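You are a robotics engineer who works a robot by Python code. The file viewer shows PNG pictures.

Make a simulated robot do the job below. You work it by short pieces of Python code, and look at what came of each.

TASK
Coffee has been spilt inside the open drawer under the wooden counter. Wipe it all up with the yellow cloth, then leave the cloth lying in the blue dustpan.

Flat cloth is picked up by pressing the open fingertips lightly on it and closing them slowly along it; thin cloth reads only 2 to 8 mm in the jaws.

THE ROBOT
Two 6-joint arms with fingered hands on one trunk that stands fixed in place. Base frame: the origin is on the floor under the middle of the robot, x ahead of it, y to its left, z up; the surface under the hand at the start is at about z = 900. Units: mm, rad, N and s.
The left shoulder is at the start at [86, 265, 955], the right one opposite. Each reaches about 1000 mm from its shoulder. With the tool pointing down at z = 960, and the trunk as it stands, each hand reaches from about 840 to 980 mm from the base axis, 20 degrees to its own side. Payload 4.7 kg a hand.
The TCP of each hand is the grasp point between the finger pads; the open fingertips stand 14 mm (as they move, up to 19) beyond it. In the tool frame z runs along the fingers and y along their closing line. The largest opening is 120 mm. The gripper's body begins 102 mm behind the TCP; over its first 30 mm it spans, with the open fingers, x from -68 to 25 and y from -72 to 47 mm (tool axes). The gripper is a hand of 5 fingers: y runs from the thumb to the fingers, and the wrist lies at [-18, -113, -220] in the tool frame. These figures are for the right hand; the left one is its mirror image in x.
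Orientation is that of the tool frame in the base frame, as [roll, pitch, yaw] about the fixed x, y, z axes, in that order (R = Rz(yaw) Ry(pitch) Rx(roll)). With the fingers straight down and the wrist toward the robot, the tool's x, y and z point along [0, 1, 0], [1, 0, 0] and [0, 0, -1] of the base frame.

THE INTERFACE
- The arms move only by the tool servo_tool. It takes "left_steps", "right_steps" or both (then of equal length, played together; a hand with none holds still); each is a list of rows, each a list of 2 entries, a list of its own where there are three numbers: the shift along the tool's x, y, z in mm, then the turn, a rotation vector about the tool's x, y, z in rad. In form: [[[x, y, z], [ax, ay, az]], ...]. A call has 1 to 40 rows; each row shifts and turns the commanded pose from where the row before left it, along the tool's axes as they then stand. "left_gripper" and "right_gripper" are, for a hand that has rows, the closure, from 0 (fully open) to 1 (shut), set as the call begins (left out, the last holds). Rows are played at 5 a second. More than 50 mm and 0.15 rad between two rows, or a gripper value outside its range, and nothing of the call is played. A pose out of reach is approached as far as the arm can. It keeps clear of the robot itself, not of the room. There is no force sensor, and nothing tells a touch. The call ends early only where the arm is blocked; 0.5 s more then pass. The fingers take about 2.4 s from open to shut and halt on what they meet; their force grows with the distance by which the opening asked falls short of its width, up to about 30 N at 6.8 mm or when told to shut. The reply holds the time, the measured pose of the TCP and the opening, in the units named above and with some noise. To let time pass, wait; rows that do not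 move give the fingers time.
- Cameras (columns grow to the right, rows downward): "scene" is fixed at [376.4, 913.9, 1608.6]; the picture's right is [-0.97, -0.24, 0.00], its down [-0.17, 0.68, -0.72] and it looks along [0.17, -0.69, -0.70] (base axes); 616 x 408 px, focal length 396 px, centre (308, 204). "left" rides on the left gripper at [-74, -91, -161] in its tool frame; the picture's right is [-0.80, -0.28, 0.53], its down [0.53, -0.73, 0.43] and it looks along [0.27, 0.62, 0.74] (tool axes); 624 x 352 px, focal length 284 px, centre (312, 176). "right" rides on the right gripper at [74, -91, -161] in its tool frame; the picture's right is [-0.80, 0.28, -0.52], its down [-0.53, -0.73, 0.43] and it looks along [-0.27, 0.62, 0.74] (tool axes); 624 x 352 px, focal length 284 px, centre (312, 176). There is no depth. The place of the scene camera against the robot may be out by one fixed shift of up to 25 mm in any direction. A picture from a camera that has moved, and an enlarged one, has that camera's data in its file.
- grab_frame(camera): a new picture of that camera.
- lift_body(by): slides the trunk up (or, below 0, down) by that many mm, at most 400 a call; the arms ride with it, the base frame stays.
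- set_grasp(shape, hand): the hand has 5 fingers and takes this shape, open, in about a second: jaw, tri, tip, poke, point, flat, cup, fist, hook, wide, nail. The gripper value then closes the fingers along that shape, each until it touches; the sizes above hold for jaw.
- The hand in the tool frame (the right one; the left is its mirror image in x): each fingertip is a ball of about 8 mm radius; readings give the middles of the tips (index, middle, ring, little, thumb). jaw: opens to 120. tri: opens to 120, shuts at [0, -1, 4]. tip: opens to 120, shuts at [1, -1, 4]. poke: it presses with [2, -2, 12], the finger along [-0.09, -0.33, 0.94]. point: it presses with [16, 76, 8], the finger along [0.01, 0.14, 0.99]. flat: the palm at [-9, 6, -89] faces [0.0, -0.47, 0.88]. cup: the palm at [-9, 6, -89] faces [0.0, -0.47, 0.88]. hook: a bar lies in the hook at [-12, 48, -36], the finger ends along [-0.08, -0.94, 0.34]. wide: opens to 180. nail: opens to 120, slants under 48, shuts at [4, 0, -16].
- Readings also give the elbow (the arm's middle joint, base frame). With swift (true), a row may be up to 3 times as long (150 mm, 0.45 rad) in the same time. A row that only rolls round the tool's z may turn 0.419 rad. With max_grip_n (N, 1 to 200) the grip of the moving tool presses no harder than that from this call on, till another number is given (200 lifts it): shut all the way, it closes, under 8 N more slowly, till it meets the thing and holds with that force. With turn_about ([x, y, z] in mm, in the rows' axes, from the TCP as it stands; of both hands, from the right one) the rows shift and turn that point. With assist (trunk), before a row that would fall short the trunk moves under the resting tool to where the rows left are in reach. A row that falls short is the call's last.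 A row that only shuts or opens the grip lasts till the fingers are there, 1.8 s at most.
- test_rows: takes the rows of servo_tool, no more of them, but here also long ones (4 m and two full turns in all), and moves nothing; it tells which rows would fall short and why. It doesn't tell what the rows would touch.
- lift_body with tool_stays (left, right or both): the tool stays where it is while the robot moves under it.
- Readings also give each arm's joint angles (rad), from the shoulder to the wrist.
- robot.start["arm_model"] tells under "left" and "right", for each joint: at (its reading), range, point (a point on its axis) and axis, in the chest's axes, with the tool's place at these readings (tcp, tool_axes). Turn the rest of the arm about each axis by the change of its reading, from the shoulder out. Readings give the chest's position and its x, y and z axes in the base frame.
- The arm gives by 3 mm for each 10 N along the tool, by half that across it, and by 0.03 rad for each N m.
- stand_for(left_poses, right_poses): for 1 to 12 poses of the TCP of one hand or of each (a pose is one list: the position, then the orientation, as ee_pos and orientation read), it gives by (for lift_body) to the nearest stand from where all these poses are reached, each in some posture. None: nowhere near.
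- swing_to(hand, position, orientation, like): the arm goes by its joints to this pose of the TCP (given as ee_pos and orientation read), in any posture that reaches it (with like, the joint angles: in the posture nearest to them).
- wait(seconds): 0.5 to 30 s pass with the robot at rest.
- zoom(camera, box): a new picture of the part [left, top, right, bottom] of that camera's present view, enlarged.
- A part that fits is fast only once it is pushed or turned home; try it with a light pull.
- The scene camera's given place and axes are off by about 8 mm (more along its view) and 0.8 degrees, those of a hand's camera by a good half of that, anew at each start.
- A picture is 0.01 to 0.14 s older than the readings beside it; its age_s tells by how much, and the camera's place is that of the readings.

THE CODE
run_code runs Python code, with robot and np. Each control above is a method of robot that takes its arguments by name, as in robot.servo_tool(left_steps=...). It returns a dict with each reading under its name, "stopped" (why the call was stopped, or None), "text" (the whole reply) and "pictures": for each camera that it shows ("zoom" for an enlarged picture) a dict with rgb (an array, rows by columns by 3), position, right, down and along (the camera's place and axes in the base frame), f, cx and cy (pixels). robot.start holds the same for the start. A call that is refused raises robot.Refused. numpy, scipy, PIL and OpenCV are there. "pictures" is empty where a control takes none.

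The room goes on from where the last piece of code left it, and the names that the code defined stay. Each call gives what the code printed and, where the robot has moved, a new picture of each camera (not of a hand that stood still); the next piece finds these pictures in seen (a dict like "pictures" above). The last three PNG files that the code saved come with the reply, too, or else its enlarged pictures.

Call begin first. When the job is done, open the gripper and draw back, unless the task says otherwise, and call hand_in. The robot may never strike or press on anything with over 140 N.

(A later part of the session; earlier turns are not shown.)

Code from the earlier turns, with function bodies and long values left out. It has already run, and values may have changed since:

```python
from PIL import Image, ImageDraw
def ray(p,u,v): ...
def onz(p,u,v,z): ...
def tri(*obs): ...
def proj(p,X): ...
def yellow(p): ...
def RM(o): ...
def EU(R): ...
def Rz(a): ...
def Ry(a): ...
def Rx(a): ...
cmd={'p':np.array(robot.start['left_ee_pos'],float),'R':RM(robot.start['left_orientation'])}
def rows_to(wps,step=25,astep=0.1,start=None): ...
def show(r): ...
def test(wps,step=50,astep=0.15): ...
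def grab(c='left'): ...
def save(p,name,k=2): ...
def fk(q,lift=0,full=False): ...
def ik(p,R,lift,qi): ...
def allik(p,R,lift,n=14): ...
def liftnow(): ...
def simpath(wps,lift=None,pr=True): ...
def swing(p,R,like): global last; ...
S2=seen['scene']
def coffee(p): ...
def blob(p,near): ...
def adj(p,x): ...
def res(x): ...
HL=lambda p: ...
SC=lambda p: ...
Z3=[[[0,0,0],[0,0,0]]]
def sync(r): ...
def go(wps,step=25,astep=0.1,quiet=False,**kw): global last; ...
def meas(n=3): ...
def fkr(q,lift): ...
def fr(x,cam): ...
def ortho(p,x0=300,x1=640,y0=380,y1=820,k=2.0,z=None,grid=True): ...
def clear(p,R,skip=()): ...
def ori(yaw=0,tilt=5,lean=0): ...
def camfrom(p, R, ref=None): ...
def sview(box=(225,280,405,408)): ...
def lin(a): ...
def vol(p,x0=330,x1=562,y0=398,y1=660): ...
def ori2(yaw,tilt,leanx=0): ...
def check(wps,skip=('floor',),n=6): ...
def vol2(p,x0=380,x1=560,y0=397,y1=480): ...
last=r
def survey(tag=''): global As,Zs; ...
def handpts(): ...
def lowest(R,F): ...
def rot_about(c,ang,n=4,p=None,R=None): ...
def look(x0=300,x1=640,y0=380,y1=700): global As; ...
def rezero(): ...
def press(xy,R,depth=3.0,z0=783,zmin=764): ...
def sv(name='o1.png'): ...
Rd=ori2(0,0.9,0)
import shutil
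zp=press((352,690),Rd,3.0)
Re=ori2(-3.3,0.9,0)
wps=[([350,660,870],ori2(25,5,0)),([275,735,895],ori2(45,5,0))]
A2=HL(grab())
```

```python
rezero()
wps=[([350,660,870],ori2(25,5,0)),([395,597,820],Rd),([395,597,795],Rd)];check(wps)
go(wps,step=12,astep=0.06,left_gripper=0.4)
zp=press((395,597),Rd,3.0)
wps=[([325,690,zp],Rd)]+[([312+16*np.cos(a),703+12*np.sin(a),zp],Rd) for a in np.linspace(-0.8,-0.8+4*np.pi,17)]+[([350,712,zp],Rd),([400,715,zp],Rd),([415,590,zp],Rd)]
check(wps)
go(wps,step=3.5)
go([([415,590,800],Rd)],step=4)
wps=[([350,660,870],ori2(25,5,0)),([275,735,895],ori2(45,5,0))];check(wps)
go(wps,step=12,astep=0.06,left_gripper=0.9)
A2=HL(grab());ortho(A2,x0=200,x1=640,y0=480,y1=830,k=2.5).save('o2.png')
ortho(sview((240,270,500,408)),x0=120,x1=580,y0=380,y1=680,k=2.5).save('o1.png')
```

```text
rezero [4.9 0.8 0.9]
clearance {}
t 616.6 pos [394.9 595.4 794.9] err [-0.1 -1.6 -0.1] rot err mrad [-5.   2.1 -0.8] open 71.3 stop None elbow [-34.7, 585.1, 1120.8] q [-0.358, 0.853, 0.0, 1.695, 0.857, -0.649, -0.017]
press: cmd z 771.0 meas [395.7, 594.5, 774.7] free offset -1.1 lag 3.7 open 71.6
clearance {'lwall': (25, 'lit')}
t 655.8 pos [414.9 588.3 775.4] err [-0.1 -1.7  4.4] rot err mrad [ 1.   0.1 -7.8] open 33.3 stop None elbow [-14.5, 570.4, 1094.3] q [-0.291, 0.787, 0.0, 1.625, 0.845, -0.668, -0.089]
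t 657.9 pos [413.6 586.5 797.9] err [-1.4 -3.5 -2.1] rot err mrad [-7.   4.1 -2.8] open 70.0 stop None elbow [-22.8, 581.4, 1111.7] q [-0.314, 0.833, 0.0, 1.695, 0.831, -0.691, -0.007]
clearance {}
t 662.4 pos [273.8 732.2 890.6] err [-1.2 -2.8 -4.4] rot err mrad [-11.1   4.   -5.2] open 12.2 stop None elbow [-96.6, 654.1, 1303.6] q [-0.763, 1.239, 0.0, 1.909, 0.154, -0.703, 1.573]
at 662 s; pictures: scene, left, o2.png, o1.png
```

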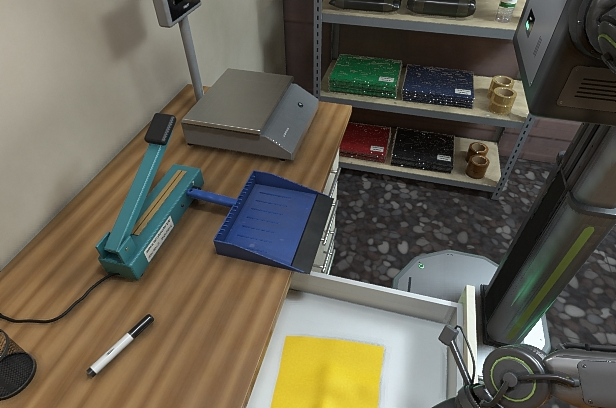

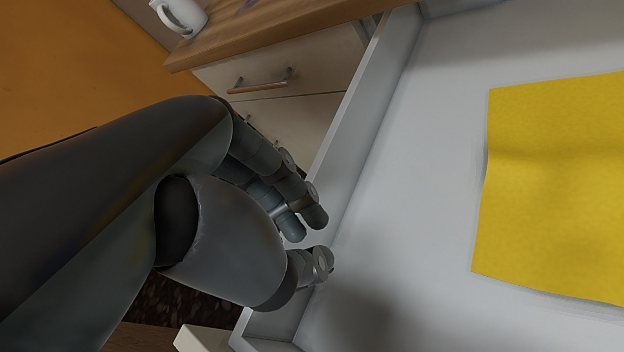

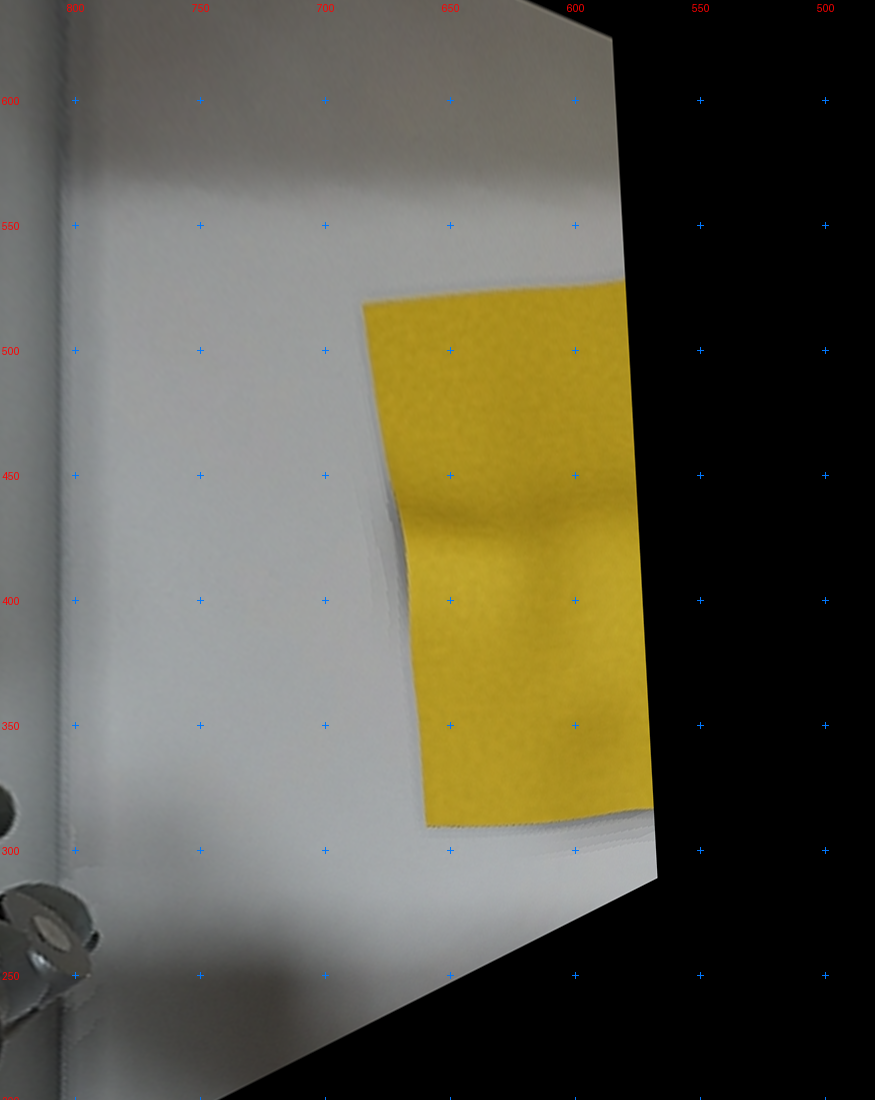

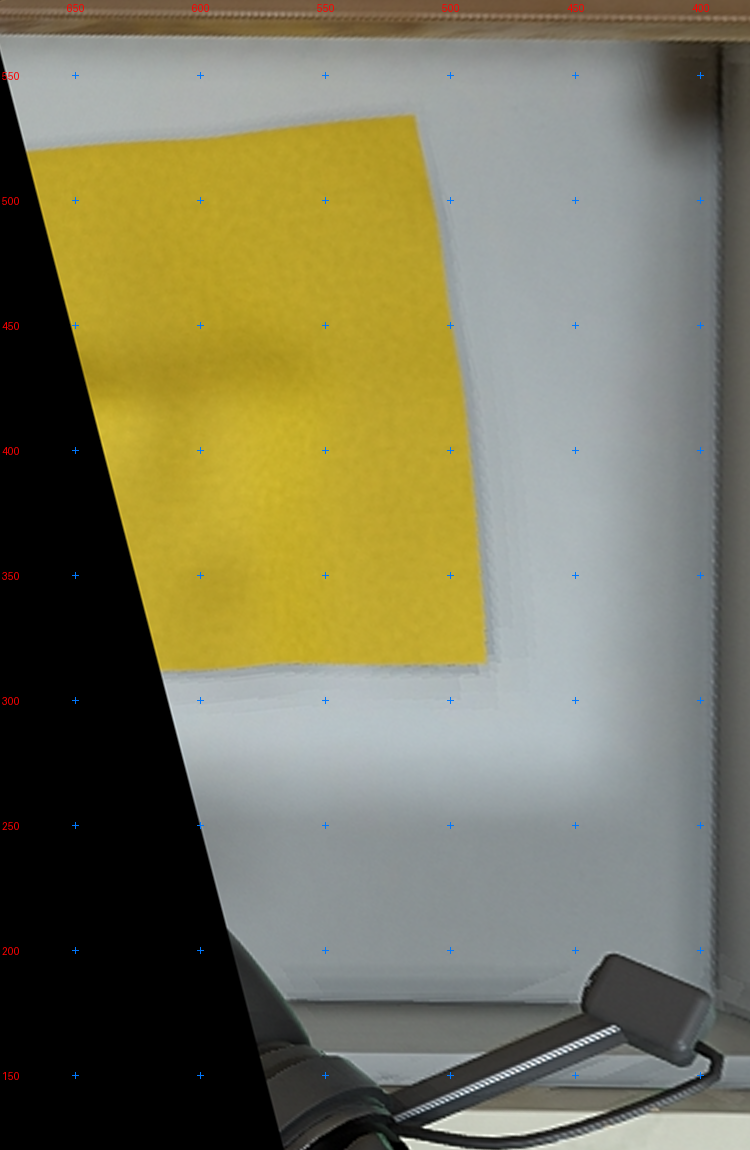

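```python
def drawer_shift(p=None,show_=False):
    p=SC(grab('scene')) if p is None else p
    def prof(q):
        a=np.array(ortho(q,x0=40,x1=260,y0=362,y1=392,k=2,z=872,grid=False)).astype(float)
        return a
    a=prof(SC(S2));b=prof(p)
    if show_: Image.fromarray(np.hstack([a,b]).astype(np.uint8)).resize((240,880)).save('d.png')
    return a,b
def front(p): 
    return np.array(ortho(p,x0=60,x1=260,y0=340,y1=480,k=3,z=860))
Image.fromarray(np.hstack([front(SC(S2)),front(SC(grab('scene')))])).save('d.png')
rezero()
wps=[([350,690,870],ori2(25,5,0)),([440,718,820],Rd),([440,718,790],Rd)];check(wps);simpath(wps[1:])
```

```text
rezero [-1.6 -2.8 -3.8]
clearance {'lwall': (24, 'lit')}
[315. 729. 873.] e 0.0 q [-0.63, 1.17, 0.0, 1.79, 0.35, -0.58, 1.16] elbow [ -79.  648. 1257.] wrist [ 199.  671. 1085.]
[357. 725. 856.] e 0.0 q [-0.49, 1.11, 0.0, 1.65, 0.67, -0.51, 0.63] elbow [ -52.  642. 1220.] wrist [ 235.  693. 1070.]
[398. 722. 838.] e 0.0 q [-0.35, 1.05, 0.0, 1.5, 1.05, -0.53, 0.04] elbow [ -13.  634. 1184.] wrist [ 277.  714. 1054.]
[440. 718. 820.] e 0.0 q [-0.18, 0.99, 0.0, 1.31, 1.34, -0.64, -0.46] elbow [  38.  623. 1154.] wrist [ 323.  736. 1038.]
[440. 718. 812.] e 0.0 q [-0.17, 0.97, 0.0, 1.29, 1.34, -0.64, -0.49] elbow [  40.  620. 1149.] wrist [ 323.  736. 1031.]
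[440. 718. 805.] e 0.0 q [-0.17, 0.96, 0.0, 1.27, 1.35, -0.63, -0.51] elbow [  43.  617. 1143.] wrist [ 323.  736. 1023.]
[440. 718. 798.] e 0.0 q [-0.16, 0.94, 0.0, 1.25, 1.35, -0.63, -0.54] elbow [  45.  613. 1138.] wrist [ 323.  736. 1016.]
[440. 718. 790.] e 0.0 q [-0.15, 0.93, 0.0, 1.22, 1.36, -0.63, -0.56] elbow [  48.  610. 1134.] wrist [ 323.  736. 1008.]
at 664 s; pictures: scene, d.png
```

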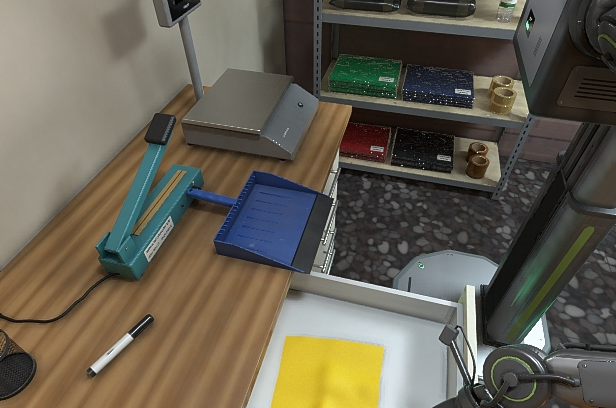

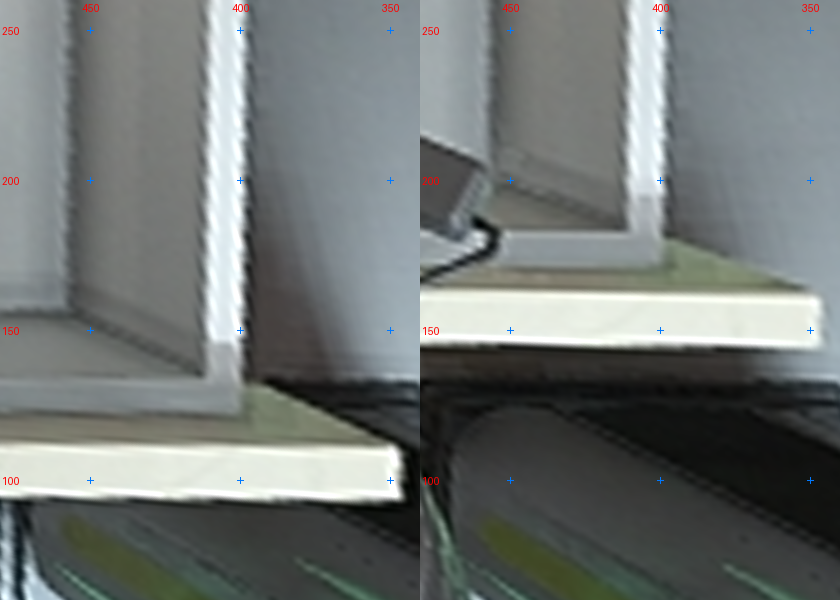

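```python
def panel_x(p):
    a=np.array(ortho(p,x0=60,x1=260,y0=352,y1=385,k=3,z=860,grid=False)).astype(float).mean((1,2))
    m=a>215;xs=260-np.arange(len(a))/3
    return xs[m].mean()
print(panel_x(SC(S2)),panel_x(SC(grab('scene'))))
go(wps,step=12,astep=0.06,left_gripper=0.4)
zp=press((440,718),Rd,3.5,z0=781)
go([([415,718,zp],Rd)],step=1.5)
print(panel_x(SC(grab('scene'))))
```

```text
102.33333333333333 153.16666666666666
t 668.1 pos [439.8 718.  789.5] err [-0.2  0.  -0.5] rot err mrad [-11.    0.1   0.2] open 69.6 stop None elbow [42.5, 610.9, 1136.3] q [-0.164, 0.939, 0.0, 1.246, 1.365, -0.623, -0.548]
press: cmd z 769.0 meas [440.2, 718.4, 774.0] free offset 0.2 lag 4.8 open 68.3
t 677.9 pos [417.7 717.2 774.5] err [ 2.7 -0.8  5.5] rot err mrad [-8.  11.1  2.2] open 72.1 stop None elbow [31.4, 606.3, 1132.9] q [-0.194, 0.925, 0.0, 1.229, 1.396, -0.604, -0.6]
153.16666666666666
at 678 s; pictures: scene, left
```

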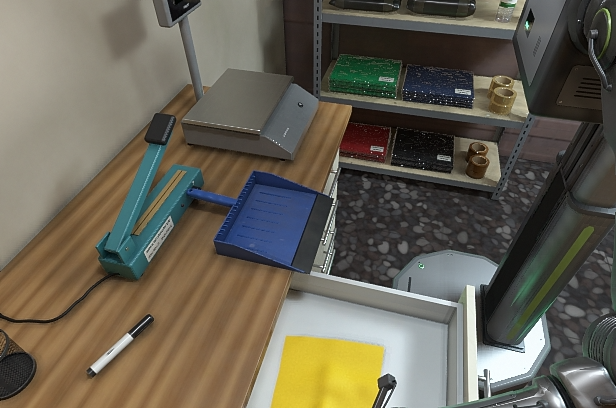

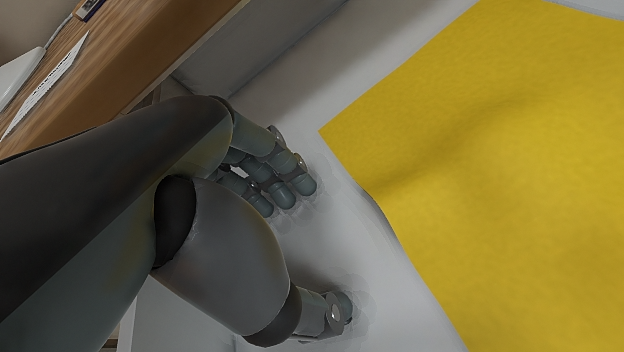

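```python
go([([415,718,810],Rd)],step=5)
Sn=SC(grab('scene'))
# front panel height: two views of its top corner
save(robot.zoom(camera='scene',box=[430,270,530,408])['pictures']['zoom'],'w.png',1)
qn=np.array(last['left_joint angles'])
for lift in (liftnow(),liftnow()+60):
  for p,o in (([258,680,835],(0,0,0)),([208,680,835],(0,0,0)),([200,620,835],(-90,0,0)),([147,620,835],(-90,0,0)),([147,520,835],(-90,0,0)),([200,720,835],(90,0,0)),([190,680,835],(0,-20,0)),([160,600,835],(-60,-10,0))):
    q=qn.copy()
    for s_ in np.linspace(0.1,1,10): q,e=ik(cmd['p']+(np.array(p,float)-cmd['p'])*s_,ori2(o[0]*s_,o[1]*s_,o[2]*s_),lift,q)
    P=fk(q,lift,True)[2]
    print(round(lift),p,o,'e',round(e,1),np.round(q,2).tolist(),'elbow',P[3].round(),'wrist',P[5].round())
```

```text
t 680.3 pos [415.1 719.3 811. ] err [0.1 1.3 1. ] rot err mrad [-6.   0.1  1.2] open 71.9 stop None elbow [14.9, 623.0, 1159.9] q [-0.255, 1.0, 0.0, 1.349, 1.379, -0.592, -0.478]
441 [258, 680, 835] (0, 0, 0) e 0.0 [-0.7, 1.13, 0.0, 1.68, 1.38, -0.31, -0.33] elbow [-106.  637. 1257.] wrist [ 145.  698. 1055.]
441 [208, 680, 835] (0, 0, 0) e 0.0 [-0.82, 1.14, 0.0, 1.69, 1.59, -0.22, -0.54] elbow [-132.  633. 1283.] wrist [  95.  698. 1055.]
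441 [200, 620, 835] (-90, 0, 0) e 0.0 [-0.49, 1.11, 0.0, 1.51, 1.83, -1.31, -2.04] elbow [ -51.  643. 1220.] wrist [ 218.  733. 1055.]
441 [147, 620, 835] (-90, 0, 0) e 0.0 [-0.63, 1.14, 0.0, 1.55, 1.89, -1.23, -2.12] elbow [ -84.  643. 1249.] wrist [ 165.  733. 1055.]
441 [147, 520, 835] (-90, 0, 0) e 0.0 [-0.67, 1.05, 0.0, 1.85, 1.69, -1.15, -1.85] elbow [-114.  622. 1227.] wrist [ 165.  633. 1055.]
441 [200, 720, 835] (90, 0, 0) e 0.0 [-0.63, 1.0, 0.0, 1.9, 0.24, -1.31, 1.91] elbow [-110.  612. 1204.] wrist [ 182.  607. 1055.]
441 [190, 680, 835] (0, -20, 0) e 0.0 [-0.72, 1.2, 0.0, 1.73, 1.21, -0.65, -0.09] elbow [ -95.  650. 1283.] wrist [ 159.  698. 1081.]
441 [160, 600, 835] (-60, -10, 0) e 0.0 [-0.76, 1.16, 0.0, 1.79, 1.69, -0.78, -1.46] elbow [-114.  640. 1277.] wrist [ 139.  672. 1072.]
501 [258, 680, 835] (0, 0, 0) e 0.0 [-0.59, 0.97, 0.0, 1.52, 1.46, -0.38, -0.58] elbow [-103.  607. 1250.] wrist [ 145.  698. 1055.]
501 [208, 680, 835] (0, 0, 0) e 0.0 [-0.7, 0.98, 0.0, 1.54, 1.65, -0.31, -0.76] elbow [-133.  603. 1271.] wrist [  95.  698. 1055.]
501 [200, 620, 835] (-90, 0, 0) e 0.0 [-0.4, 0.97, 0.0, 1.35, 1.7, -1.37, -2.12] elbow [ -38.  615. 1222.] wrist [ 218.  733. 1055.]
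501 [147, 620, 835] (-90, 0, 0) e 0.0 [-0.52, 0.99, 0.0, 1.4, 1.75, -1.3, -2.18] elbow [ -75.  616. 1244.] wrist [ 165.  733. 1055.]
501 [147, 520, 835] (-90, 0, 0) e 0.0 [-0.59, 0.89, 0.0, 1.7, 1.58, -1.24, -1.93] elbow [-112.  586. 1224.] wrist [ 165.  633. 1055.]
501 [200, 720, 835] (90, 0, 0) e 0.0 [-0.56, 0.85, 0.0, 1.75, 0.13, -1.23, 1.81] elbow [-107.  574. 1206.] wrist [ 182.  607. 1055.]
501 [190, 680, 835] (0, -20, 0) e 0.0 [-0.61, 1.03, 0.0, 1.58, 1.16, -0.71, -0.24] elbow [ -98.  620. 1269.] wrist [ 159.  698. 1081.]
501 [160, 600, 835] (-60, -10, 0) e 0.0 [-0.65, 0.99, 0.0, 1.65, 1.59, -0.89, -1.53] elbow [-118.  608. 1265.] wrist [ 139.  672. 1072.]
at 680 s; pictures: scene, left, w.png
```

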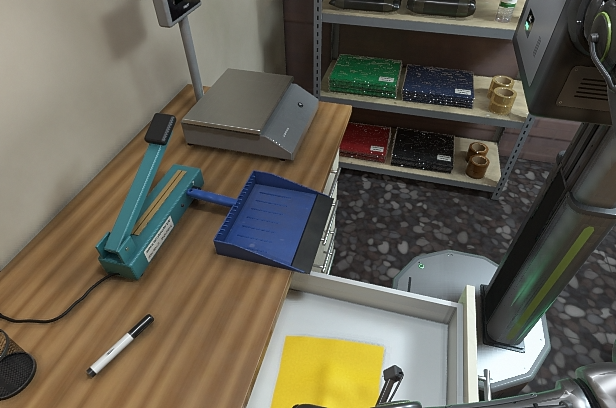

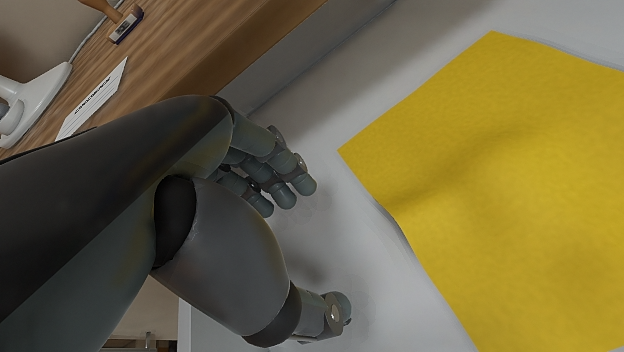

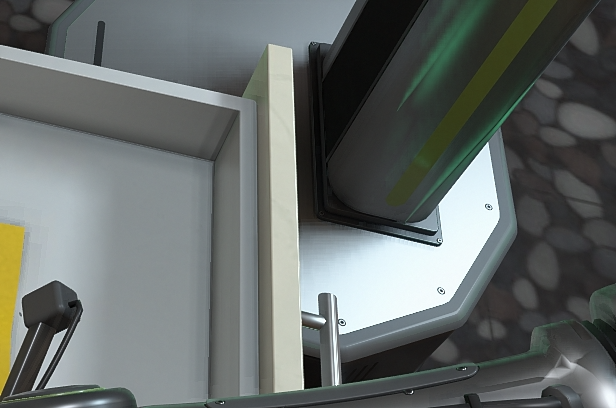

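```python
Rn=ori2(-88,0,0)
wps=[([360,660,880],ori2(-35,0,0)),([250,580,880],Rn),([225,570,808],Rn)];simpath(wps);test(wps)
go(wps,step=12,astep=0.07,left_gripper=0.95)
for x in (205,198,192,186):
    r=go([([x,570,808],Rn)],step=1.5)
    print(x,'panel',panel_x(SC(grab('scene'))),r['left_fingertips'][0])
```

```text
[401. 704. 828.] e 0.0 q [-0.28, 1.03, 0.0, 1.38, 1.53, -0.64, -0.69] elbow [   7.  633. 1175.] wrist [ 289.  739. 1046.]
[388. 689. 845.] e 0.0 q [-0.32, 1.08, 0.0, 1.43, 1.65, -0.69, -0.86] elbow [  -1.  642. 1194.] wrist [ 283.  740. 1064.]
[374. 674. 862.] e 0.0 q [-0.35, 1.13, 0.0, 1.47, 1.76, -0.74, -1.01] elbow [  -7.  650. 1214.] wrist [ 279.  741. 1082.]
[360. 660. 880.] e 0.0 q [-0.38, 1.17, 0.0, 1.52, 1.85, -0.8, -1.14] elbow [ -11.  658. 1233.] wrist [ 277.  740. 1100.]
[332. 640. 880.] e 0.0 q [-0.41, 1.18, 0.0, 1.54, 1.91, -0.92, -1.37] elbow [ -17.  659. 1238.] wrist [ 270.  736. 1100.]
[305. 620. 880.] e 0.0 q [-0.43, 1.18, 0.0, 1.57, 1.92, -1.03, -1.54] elbow [ -22.  658. 1239.] wrist [ 267.  728. 1100.]
[278. 600. 880.] e 0.0 q [-0.44, 1.18, 0.0, 1.62, 1.89, -1.15, -1.69] elbow [ -26.  657. 1239.] wrist [ 265.  714. 1100.]
[250. 580. 880.] e 0.0 q [-0.45, 1.16, 0.0, 1.68, 1.84, -1.26, -1.81] elbow [ -32.  655. 1236.] wrist [ 264.  694. 1100.]
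[244. 578. 862.] e 0.0 q [-0.45, 1.12, 0.0, 1.66, 1.79, -1.27, -1.83] elbow [ -37.  646. 1219.] wrist [ 258.  691. 1082.]
[238. 575. 844.] e 0.0 q [-0.44, 1.07, 0.0, 1.63, 1.76, -1.29, -1.85] elbow [ -41.  637. 1203.] wrist [ 251.  689. 1064.]
[231. 572. 826.] e 0.0 q [-0.44, 1.03, 0.0, 1.61, 1.72, -1.3, -1.87] elbow [ -45.  628. 1188.] wrist [ 245.  686. 1046.]
[225. 570. 808.] e 0.0 q [-0.43, 0.99, 0.0, 1.58, 1.69, -1.3, -1.9] elbow [ -48.  619. 1173.] wrist [ 239.  684. 1028.]
every row is in reach
left fingertips at the last pose, as now bent (base frame): [[219.0, 526.0, 805.0], [239.0, 527.0, 805.0], [259.0, 526.0, 809.0], [277.0, 524.0, 824.0], [223.0, 616.0, 807.0]]
t 686.8 pos [225.8 570.7 810.3] err [0.8 0.7 2.3] rot err mrad [-5.6 -0.2 -2.9] open 5.3 stop None elbow [-48.7, 620.2, 1180.0] q [-0.442, 1.002, 0.0, 1.587, 1.702, -1.299, -1.901]
t 689.9 pos [205.5 572.3 809.3] err [0.5 2.3 1.3] rot err mrad [-5.6 -0.2 -2.9] open 5.3 stop None elbow [-65.3, 622.3, 1188.3] q [-0.492, 1.016, 0.0, 1.611, 1.719, -1.265, -1.92]
205 panel 153.16666666666666 [-6.8, 11.6, 5.5]
t 691.3 pos [197.4 570.5 809.1] err [-0.6  0.5  1.1] rot err mrad [-6.6  0.8 -2.9] open 5.3 stop None elbow [-70.6, 622.4, 1193.8] q [-0.511, 1.019, 0.0, 1.621, 1.724, -1.255, -1.927]
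198 panel 153.16666666666666 [-6.8, 11.6, 5.5]
t 692.5 pos [195.3 569.8 810.4] err [ 3.3 -0.2  2.4] rot err mrad [-3.6 -1.1  0.1] open 5.3 stop None elbow [-72.3, 621.1, 1196.2] q [-0.522, 1.023, 0.0, 1.625, 1.73, -1.246, -1.929]
192 panel 151.83333333333334 [-6.8, 11.6, 5.5]
t 693.8 pos [188.2 571.2 810. ] err [2.2 1.2 2. ] rot err mrad [-3.6  0.9  0.1] open 4.6 stop None elbow [-80.1, 619.4, 1201.8] q [-0.538, 1.026, 0.0, 1.628, 1.737, -1.237, -1.939]
186 panel 144.5 [-7.8, 12.7, 5.2]
at 694 s; pictures: scene, left
```

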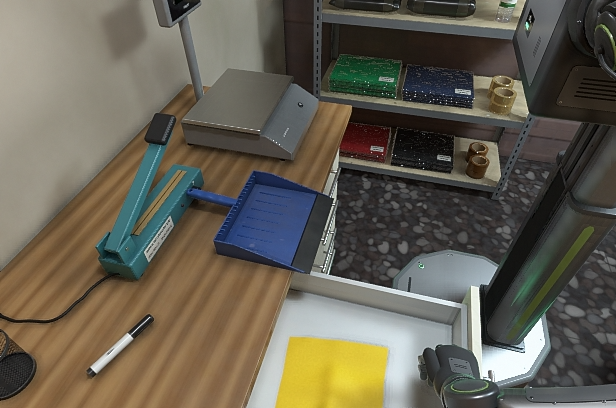

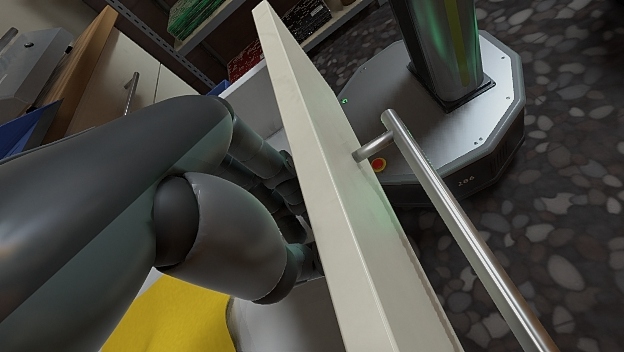

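```python
for x in (170,156,149):
    r=go([([x,570,808],Rn)],step=1.5);px=panel_x(SC(grab('scene')));print(x,'panel',px)
x=149-(px-103.5)
if 140<x<149:
    r=go([([x,570,808],Rn)],step=1);print(x,'panel',panel_x(SC(grab('scene'))))
go([([190,570,812],Rn)],step=5)
go([([250,580,880],Rn)],step=12)
print('panel',panel_x(SC(grab('scene'))))
```

```text
t 696.7 pos [170.5 570.9 810.6] err [0.5 0.9 2.6] rot err mrad [-3.6  0.9  0.1] open 5.6 stop None elbow [-88.6, 621.7, 1212.2] q [-0.579, 1.037, 0.0, 1.641, 1.752, -1.213, -1.962]
170 panel 127.33333333333333
t 699.3 pos [157.2 571.9 810. ] err [1.2 1.9 2. ] rot err mrad [-3.6  0.9 -1.9] open 4.5 stop None elbow [-98.9, 622.1, 1216.2] q [-0.614, 1.042, 0.0, 1.653, 1.763, -1.192, -1.983]
156 panel 113.16666666666666
t 700.6 pos [149.7 571.3 810.3] err [0.7 1.3 2.3] rot err mrad [-3.6  0.9  0.1] open 4.8 stop None elbow [-103.4, 624.1, 1220.2] q [-0.628, 1.045, 0.0, 1.656, 1.77, -1.183, -1.993]
149 panel 106.33333333333333
t 701.5 pos [146.5 570.5 810.2] err [0.3 0.5 2.2] rot err mrad [-3.6  0.9  0.1] open 4.8 stop None elbow [-103.5, 622.8, 1221.1] q [-0.635, 1.045, 0.0, 1.658, 1.772, -1.18, -1.997]
146.16666666666669 panel 103.33333333333333
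t 703.7 pos [188.5 569.9 815.6] err [-1.5 -0.1  3.6] rot err mrad [-6.6  0.8 -2.9] open 4.8 stop None elbow [-77.0, 626.4, 1200.2] q [-0.539, 1.033, 0.0, 1.641, 1.738, -1.236, -1.93]
t 705.8 pos [250.9 579.8 880.8] err [ 0.9 -0.2  0.8] rot err mrad [-6.7  1.8 -2.9] open 4.8 stop None elbow [-34.0, 656.0, 1246.7] q [-0.468, 1.178, 0.0, 1.695, 1.852, -1.25, -1.815]
panel 103.33333333333333
at 706 s; pictures: scene, left
```

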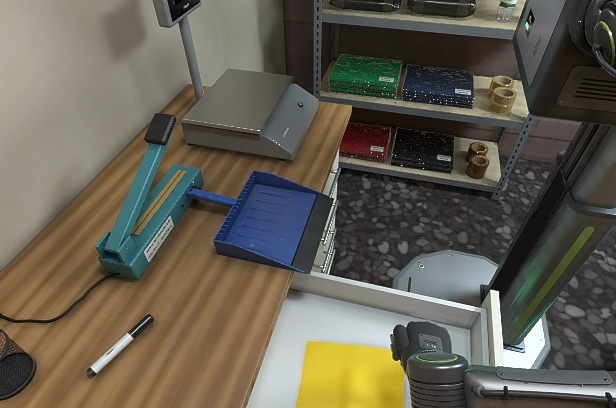

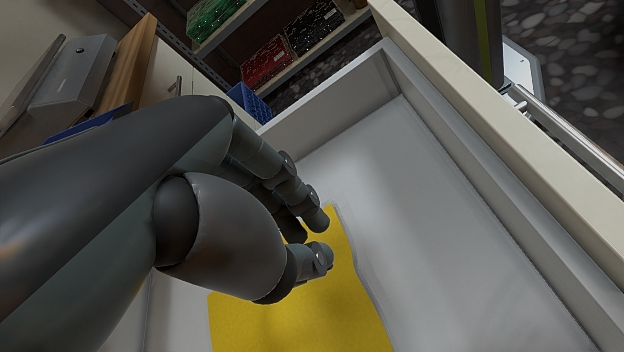

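```python
wps=[([340,640,880],ori2(-20,3,0))];go(wps,step=12,astep=0.07,left_gripper=0.42)
look(200,640,400,780)
m=yellow({'rgb':np.array(ortho(As,200,640,400,780,k=1,grid=False))});ys,xs=np.nonzero(m);print('cloth x',640-ys.max(),640-ys.min(),'y',780-xs.max(),780-xs.min())
simpath([([372,580,800],Rd),([400,600,900],Rd),([480,600,1060],Rd),([600,450,1090],Rd),([665,312,1070],Rd),([590,312,935],Rd)])
```

```text
t 709.6 pos [340.1 640.4 880.5] err [0.1 0.4 0.5] rot err mrad [-9.1  4.1 -1.7] open 70.1 stop None elbow [-55.0, 654.5, 1263.6] q [-0.559, 1.203, 0.0, 1.705, 1.737, -0.49, -0.803]
cloth x 263 487 y 487 686
[348. 625. 860.] e 0.0 q [-0.51, 1.11, 0.0, 1.72, 1.45, -0.51, -0.54] elbow [ -57.  641. 1222.] wrist [ 234.  674. 1075.]
[356. 610. 840.] e 0.0 q [-0.48, 1.02, 0.0, 1.74, 1.2, -0.54, -0.3] elbow [ -58.  624. 1189.] wrist [ 240.  649. 1056.]
[364. 595. 820.] e 0.0 q [-0.44, 0.93, 0.0, 1.76, 0.98, -0.59, -0.12] elbow [ -57.  604. 1156.] wrist [ 247.  623. 1037.]
[372. 580. 800.] e 0.0 q [-0.41, 0.85, 0.0, 1.76, 0.8, -0.65, 0.04] elbow [ -54.  581. 1125.] wrist [ 255.  598. 1018.]
[379. 585. 825.] e 0.0 q [-0.41, 0.91, 0.0, 1.8, 0.81, -0.66, 0.1] elbow [ -50.  598. 1144.] wrist [ 262.  603. 1043.]
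[386. 590. 850.] e 0.0 q [-0.41, 0.97, 0.0, 1.84, 0.82, -0.68, 0.16] elbow [ -44.  614. 1165.] wrist [ 269.  608. 1068.]
[393. 595. 875.] e 0.0 q [-0.42, 1.04, 0.0, 1.87, 0.84, -0.68, 0.22] elbow [ -37.  630. 1188.] wrist [ 276.  613. 1093.]
[400. 600. 900.] e 0.0 q [-0.42, 1.11, 0.0, 1.9, 0.87, -0.68, 0.27] elbow [ -29.  645. 1213.] wrist [ 283.  618. 1118.]
[420. 600. 940.] e 0.0 q [-0.39, 1.21, 0.0, 1.94, 0.9, -0.71, 0.36] elbow [  -9.  663. 1246.] wrist [ 303.  618. 1158.]
[440. 600. 980.] e 0.0 q [-0.36, 1.3, 0.0, 1.97, 0.95, -0.73, 0.43] elbow [  12.  677. 1281.] wrist [ 323.  618. 1198.]
[ 460.  600. 1020.] e 0.0 q [-0.32, 1.4, 0.0, 1.98, 1.01, -0.74, 0.47] elbow [  33.  687. 1317.] wrist [ 343.  618. 1238.]
[ 480.  600. 1060.] e 0.0 q [-0.27, 1.48, 0.0, 1.98, 1.09, -0.76, 0.49] elbow [  52.  693. 1350.] wrist [ 363.  618. 1278.]
[ 510.  562. 1068.] e 0.0 q [-0.08, 1.32, 0.0, 2.02, 1.02, -1.0, 0.49] elbow [  82.  682. 1284.] wrist [ 393.  580. 1286.]
[ 540.  525. 1075.] e 0.0 q [0.07, 1.17, 0.0, 2.04, 0.94, -1.22, 0.48] elbow [ 125.  659. 1225.] wrist [ 423.  543. 1293.]
[ 570.  488. 1082.] e 0.0 q [0.21, 1.02, 0.0, 2.05, 0.85, -1.41, 0.46] elbow [ 174.  626. 1178.] wrist [ 453.  505. 1301.]
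[ 600.  450. 1090.] e 0.0 q [0.33, 0.87, 0.0, 2.03, 0.76, -1.56, 0.43] elbow [ 225.  584. 1144.] wrist [ 483.  468. 1308.]
[ 616.  416. 1085.] e 0.0 q [0.39, 0.74, 0.0, 2.03, 0.66, -1.64, 0.4] elbow [ 255.  543. 1115.] wrist [ 499.  433. 1303.]
[ 632.  381. 1080.] e 0.0 q [0.44, 0.62, 0.0, 2.01, 0.55, -1.71, 0.36] elbow [ 281.  498. 1093.] wrist [ 516.  399. 1298.]
[ 649.  346. 1075.] e 0.0 q [0.48, 0.5, 0.0, 1.99, 0.44, -1.75, 0.32] elbow [ 303.  453. 1077.] wrist [ 532.  364. 1293.]
[ 665.  312. 1070.] e 0.0 q [0.52, 0.39, 0.0, 1.95, 0.33, -1.77, 0.27] elbow [ 320.  407. 1066.] wrist [ 548.  330. 1288.]
[ 646.  312. 1036.] e 0.0 q [0.44, 0.36, 0.0, 1.98, 0.3, -1.72, 0.25] elbow [ 289.  401. 1044.] wrist [ 529.  330. 1255.]
[ 628.  312. 1002.] e 0.0 q [0.36, 0.33, 0.0, 2.0, 0.27, -1.67, 0.22] elbow [ 257.  394. 1024.] wrist [ 511.  330. 1221.]
[609. 312. 969.] e 0.0 q [0.28, 0.3, 0.0, 2.01, 0.24, -1.6, 0.19] elbow [ 224.  386. 1007.] wrist [ 492.  330. 1187.]
[590. 312. 935.] e 0.0 q [0.2, 0.27, 0.0, 2.0, 0.21, -1.53, 0.16] elbow [191. 376. 993.] wrist [ 473.  330. 1153.]
at 710 s; pictures: scene, left, o2.png
```

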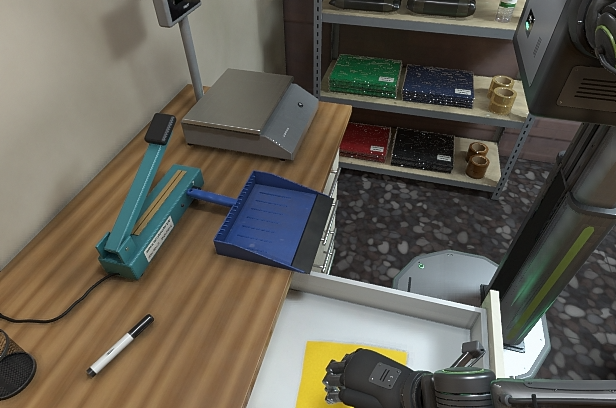

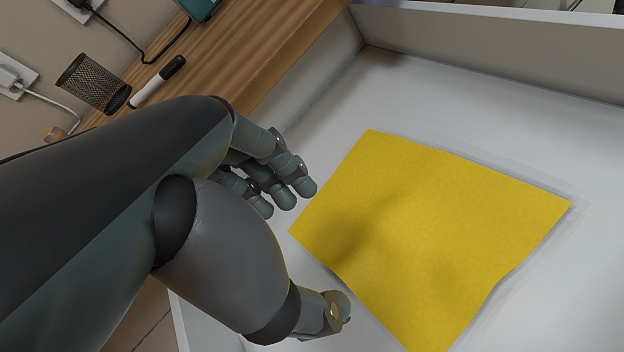

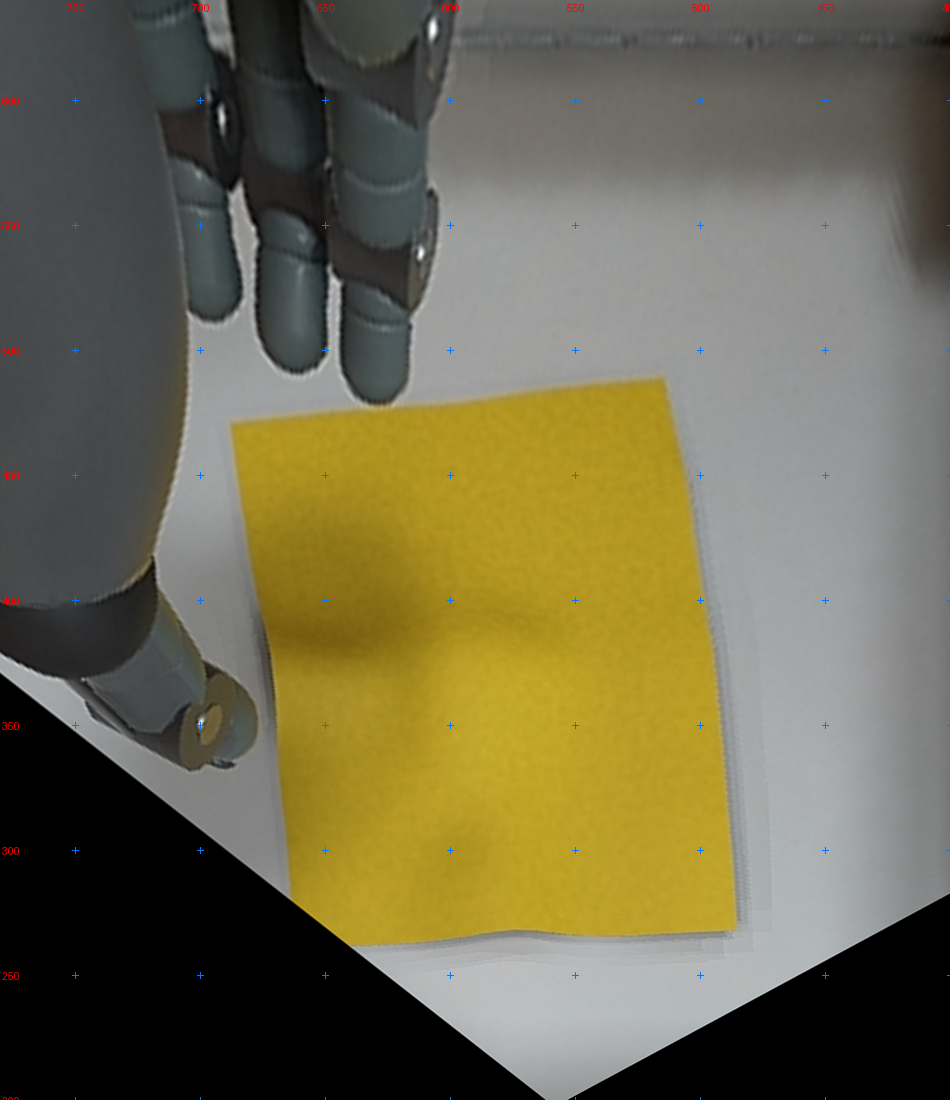

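```python
Rh=ori2(5,0.8,0)
go([([374,581,820],Rh),([374,581,795],Rh)],step=10,astep=0.06)
zp=press((374,581),Rh,3.0)
for g in (0.55,0.7,0.85):
    r=robot.servo_tool(left_steps=Z3*2,left_gripper=g);last=r;print(g,r['left_ee_pos'],r['left_opening'])
r=robot.servo_tool(left_steps=Z3*8,left_gripper=1.0);last=r;print(r['left_ee_pos'],r['left_opening'],r['left_fingertips'])
save(grab(),'w0.png')
go([([374,581,795],Rh)],step=4)
go([([380,590,900],Rh)],step=10)
print(last['left_fingertips'],'panel',panel_x(SC(grab('scene'))))
```

```text
t 712.7 pos [373.7 579.  796.3] err [-0.3 -2.   1.3] rot err mrad [-10.9  -1.6  -4.1] open 70.2 stop None elbow [-60.5, 575.0, 1118.3] q [-0.415, 0.829, 0.0, 1.784, 0.696, -0.661, 0.183]
press: cmd z 771.0 meas [374.3, 578.9, 775.4] free offset 1.3 lag 3.1 open 68.9
0.55 [374.4, 579.3, 773.0] 41.0
0.7 [374.5, 578.5, 775.7] 37.0
0.85 [374.1, 580.6, 773.5] 19.2
[374.5, 580.4, 776.2] 7.0 [[-11.6, 9.2, 3.6], [13.2, 13.3, 4.2], [33.4, 6.1, -0.1], [50.7, 8.3, -14.0], [-2.4, -5.6, 1.3]]
t 726.6 pos [373.  580.  796.1] err [-1.  -1.   1.1] rot err mrad [-10.1   0.5  -7.1] open 2.3 stop None elbow [-55.7, 576.5, 1121.6] q [-0.415, 0.829, 0.0, 1.782, 0.698, -0.66, 0.18]
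t 729.4 pos [380.2 590.9 900.2] err [0.2 0.9 0.2] rot err mrad [-12.1   0.4  -7.1] open 1.9 stop None elbow [-45.9, 649.8, 1223.3] q [-0.492, 1.126, 0.0, 1.99, 0.712, -0.682, 0.503]
code73:5: RuntimeWarning: Mean of empty slice.
  return xs[m].mean()
numpy/_core/_methods.py:144: RuntimeWarning: invalid value encountered in scalar divide
  ret = ret.dtype.type(ret / rcount)
[[-7.1, 11.7, 6.2], [13.6, 8.9, 4.1], [33.9, 4.2, 0.1], [50.7, 5.1, -14.6], [0.6, -2.1, 0.2]] panel nan
at 729 s; pictures: scene, left, w0.png
```

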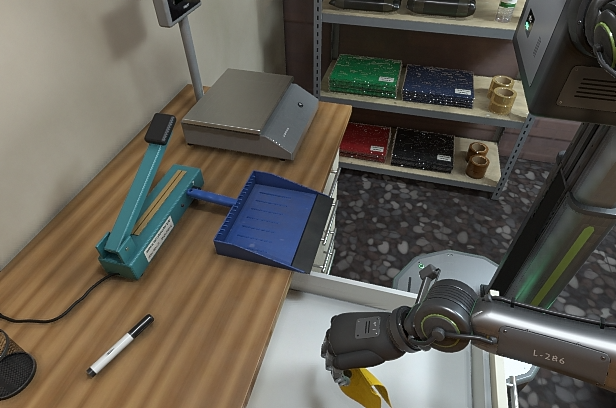

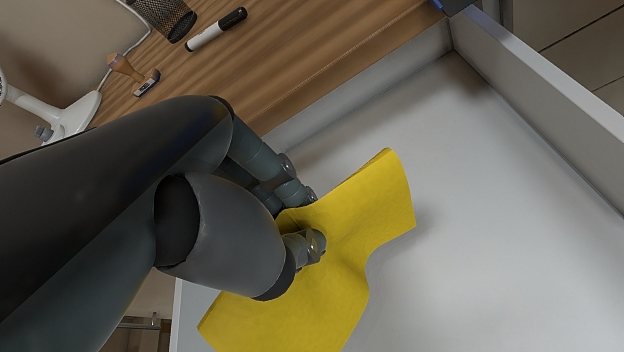

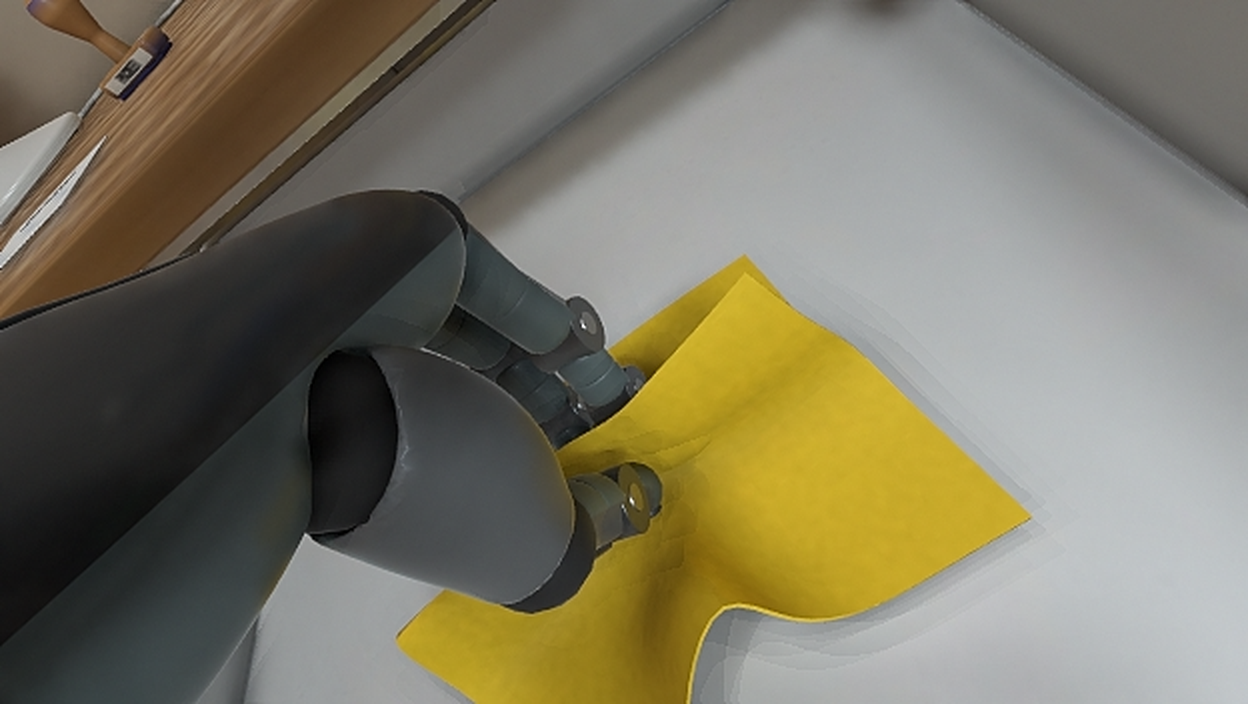

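```python
Rj=ori2(0,0,0)
wps=[([420,600,990],Rj),([470,590,1055],Rj),([590,460,1085],Rj),([635,315,1075],Rj)];test(wps)
go(wps[:2],step=12,astep=0.05)
save(grab(),'w0.png')
go(wps[2:],step=12,astep=0.05)
robot.wait(seconds=1.5)
save(robot.zoom(camera='scene',box=[180,110,380,290])['pictures']['zoom'],'w1.png',2)
print(last['left_opening'],last['left_fingertips'])
```

```text
every row is in reach
left fingertips at the last pose, as now bent (base frame): [[646.0, 310.0, 1072.0], [643.0, 330.0, 1074.0], [638.0, 349.0, 1078.0], [639.0, 367.0, 1091.0], [631.0, 316.0, 1078.0]]
t 733.2 pos [ 469.2  593.6 1056.2] err [-0.8  3.6  1.2] rot err mrad [-12.    1.6  -3.8] open 1.9 stop None elbow [48.3, 691.6, 1365.3] q [-0.316, 1.52, 0.0, 2.023, 1.08, -0.726, 0.55]
t 739.2 pos [ 634.   315.4 1077.3] err [-1.   0.4  2.3] rot err mrad [-10.    0.6  -3.8] open 1.9 stop None elbow [307.4, 424.5, 1063.8] q [0.485, 0.426, 0.0, 2.07, 0.386, -1.852, 0.326]
1.9 [[-7.1, 11.7, 6.2], [13.6, 8.9, 4.1], [33.9, 4.2, 0.1], [50.7, 5.1, -14.6], [0.6, -2.1, 0.2]]
at 741 s; pictures: scene, left, w0.png, w1.png
```

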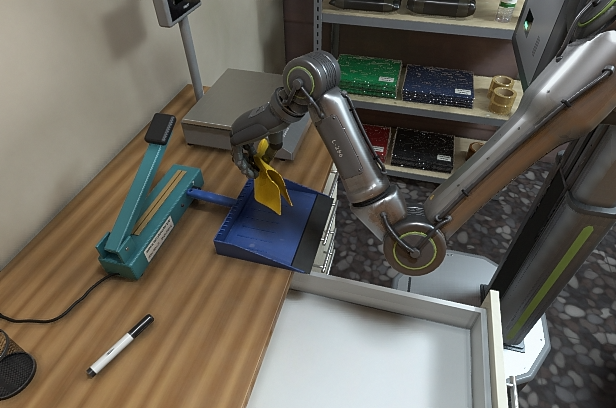

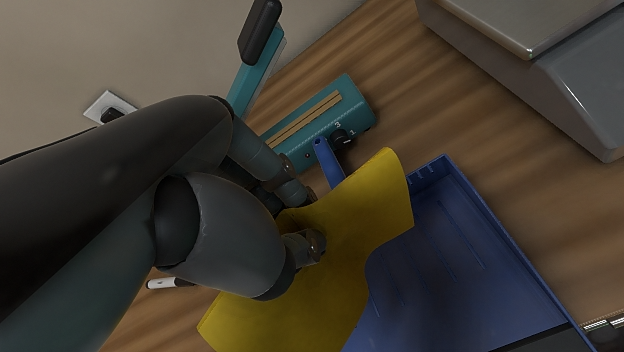

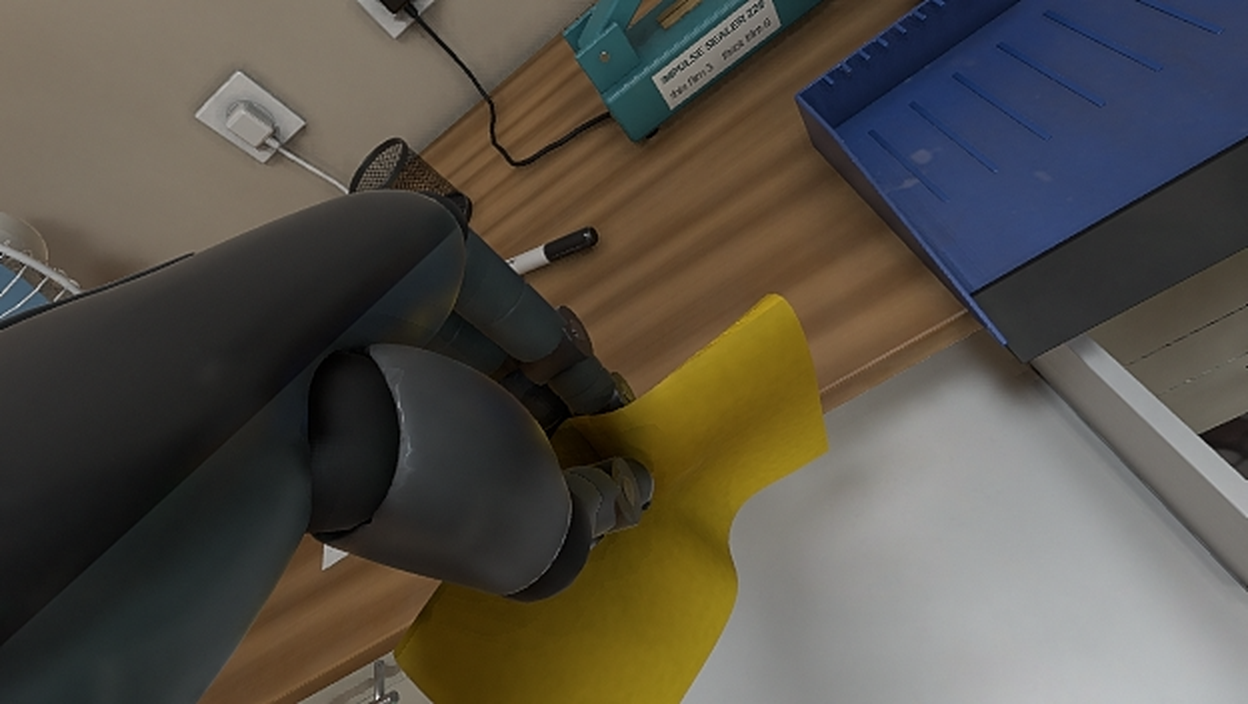

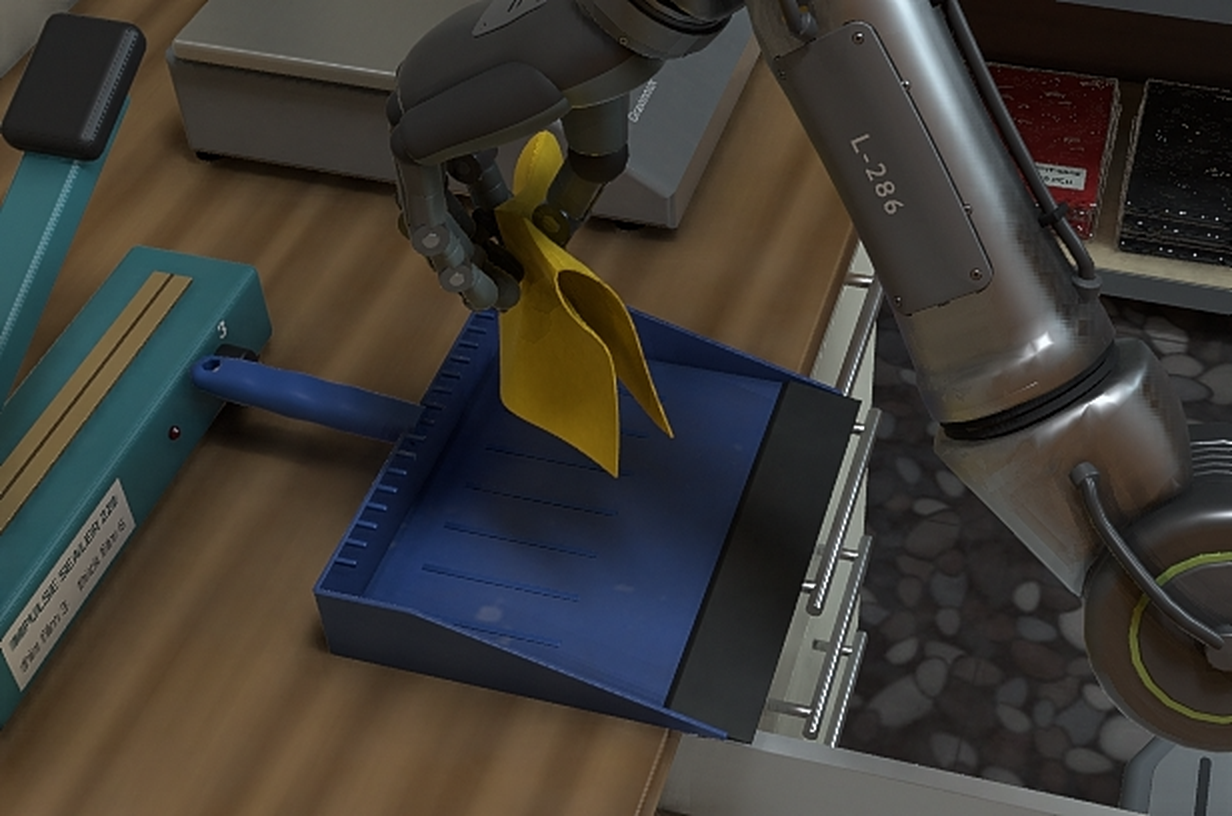

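```python
Zp=SC(robot.zoom(camera='scene',box=[180,110,380,290])['pictures']['zoom']);Lp=HL(grab())
print('ridge right',tri((Zp,270,66),(Lp,388,147)))
print('ridge left',tri((Zp,279,136),(Lp,197,327)))
print('pan back right top',tri((SC(S2),253,171.5),(Lp,444.5,154)))
print('lip right',tri((Zp,391,191),(Lp,573,322)))
print('pan floor',[onz(Zp,u,v,906) for u,v in ((184,297),(333,353),(391,191),(376,371),(430,201))])
Rl=ori2(-20,0,0)
go([([640,315,1060],Rl)],step=8,astep=0.04)
save(robot.zoom(camera='scene',box=[180,110,380,290])['pictures']['zoom'],'w1.png',2)
```

```text
ridge right (array([ 655.6,  240. , 1092.3]), [0.6, 0.6])
ridge left (array([ 597.5,  375.7, 1123.8]), [0.4, 0.4])
pan back right top (array([713.2, 193.2, 949.9]), [1.6, 1.6])
lip right (array([543.3, 191.9, 906.3]), [0.6, 0.6])
pan floor [array([709.2, 396.7, 906. ]), array([542.8, 426.3, 906. ]), array([542.7, 191.4, 906. ]), array([497.6, 436.3, 906. ]), array([496.2, 196.5, 906. ])]
t 743.0 pos [ 638.7  313.4 1062. ] err [-1.3 -1.6  2. ] rot err mrad [-4.3 -0.1 -0.7] open 0.3 stop None elbow [296.7, 452.2, 1071.8] q [0.466, 0.506, 0.0, 1.977, 0.656, -1.698, 0.065]
at 743 s; pictures: scene, left, w1.png
```

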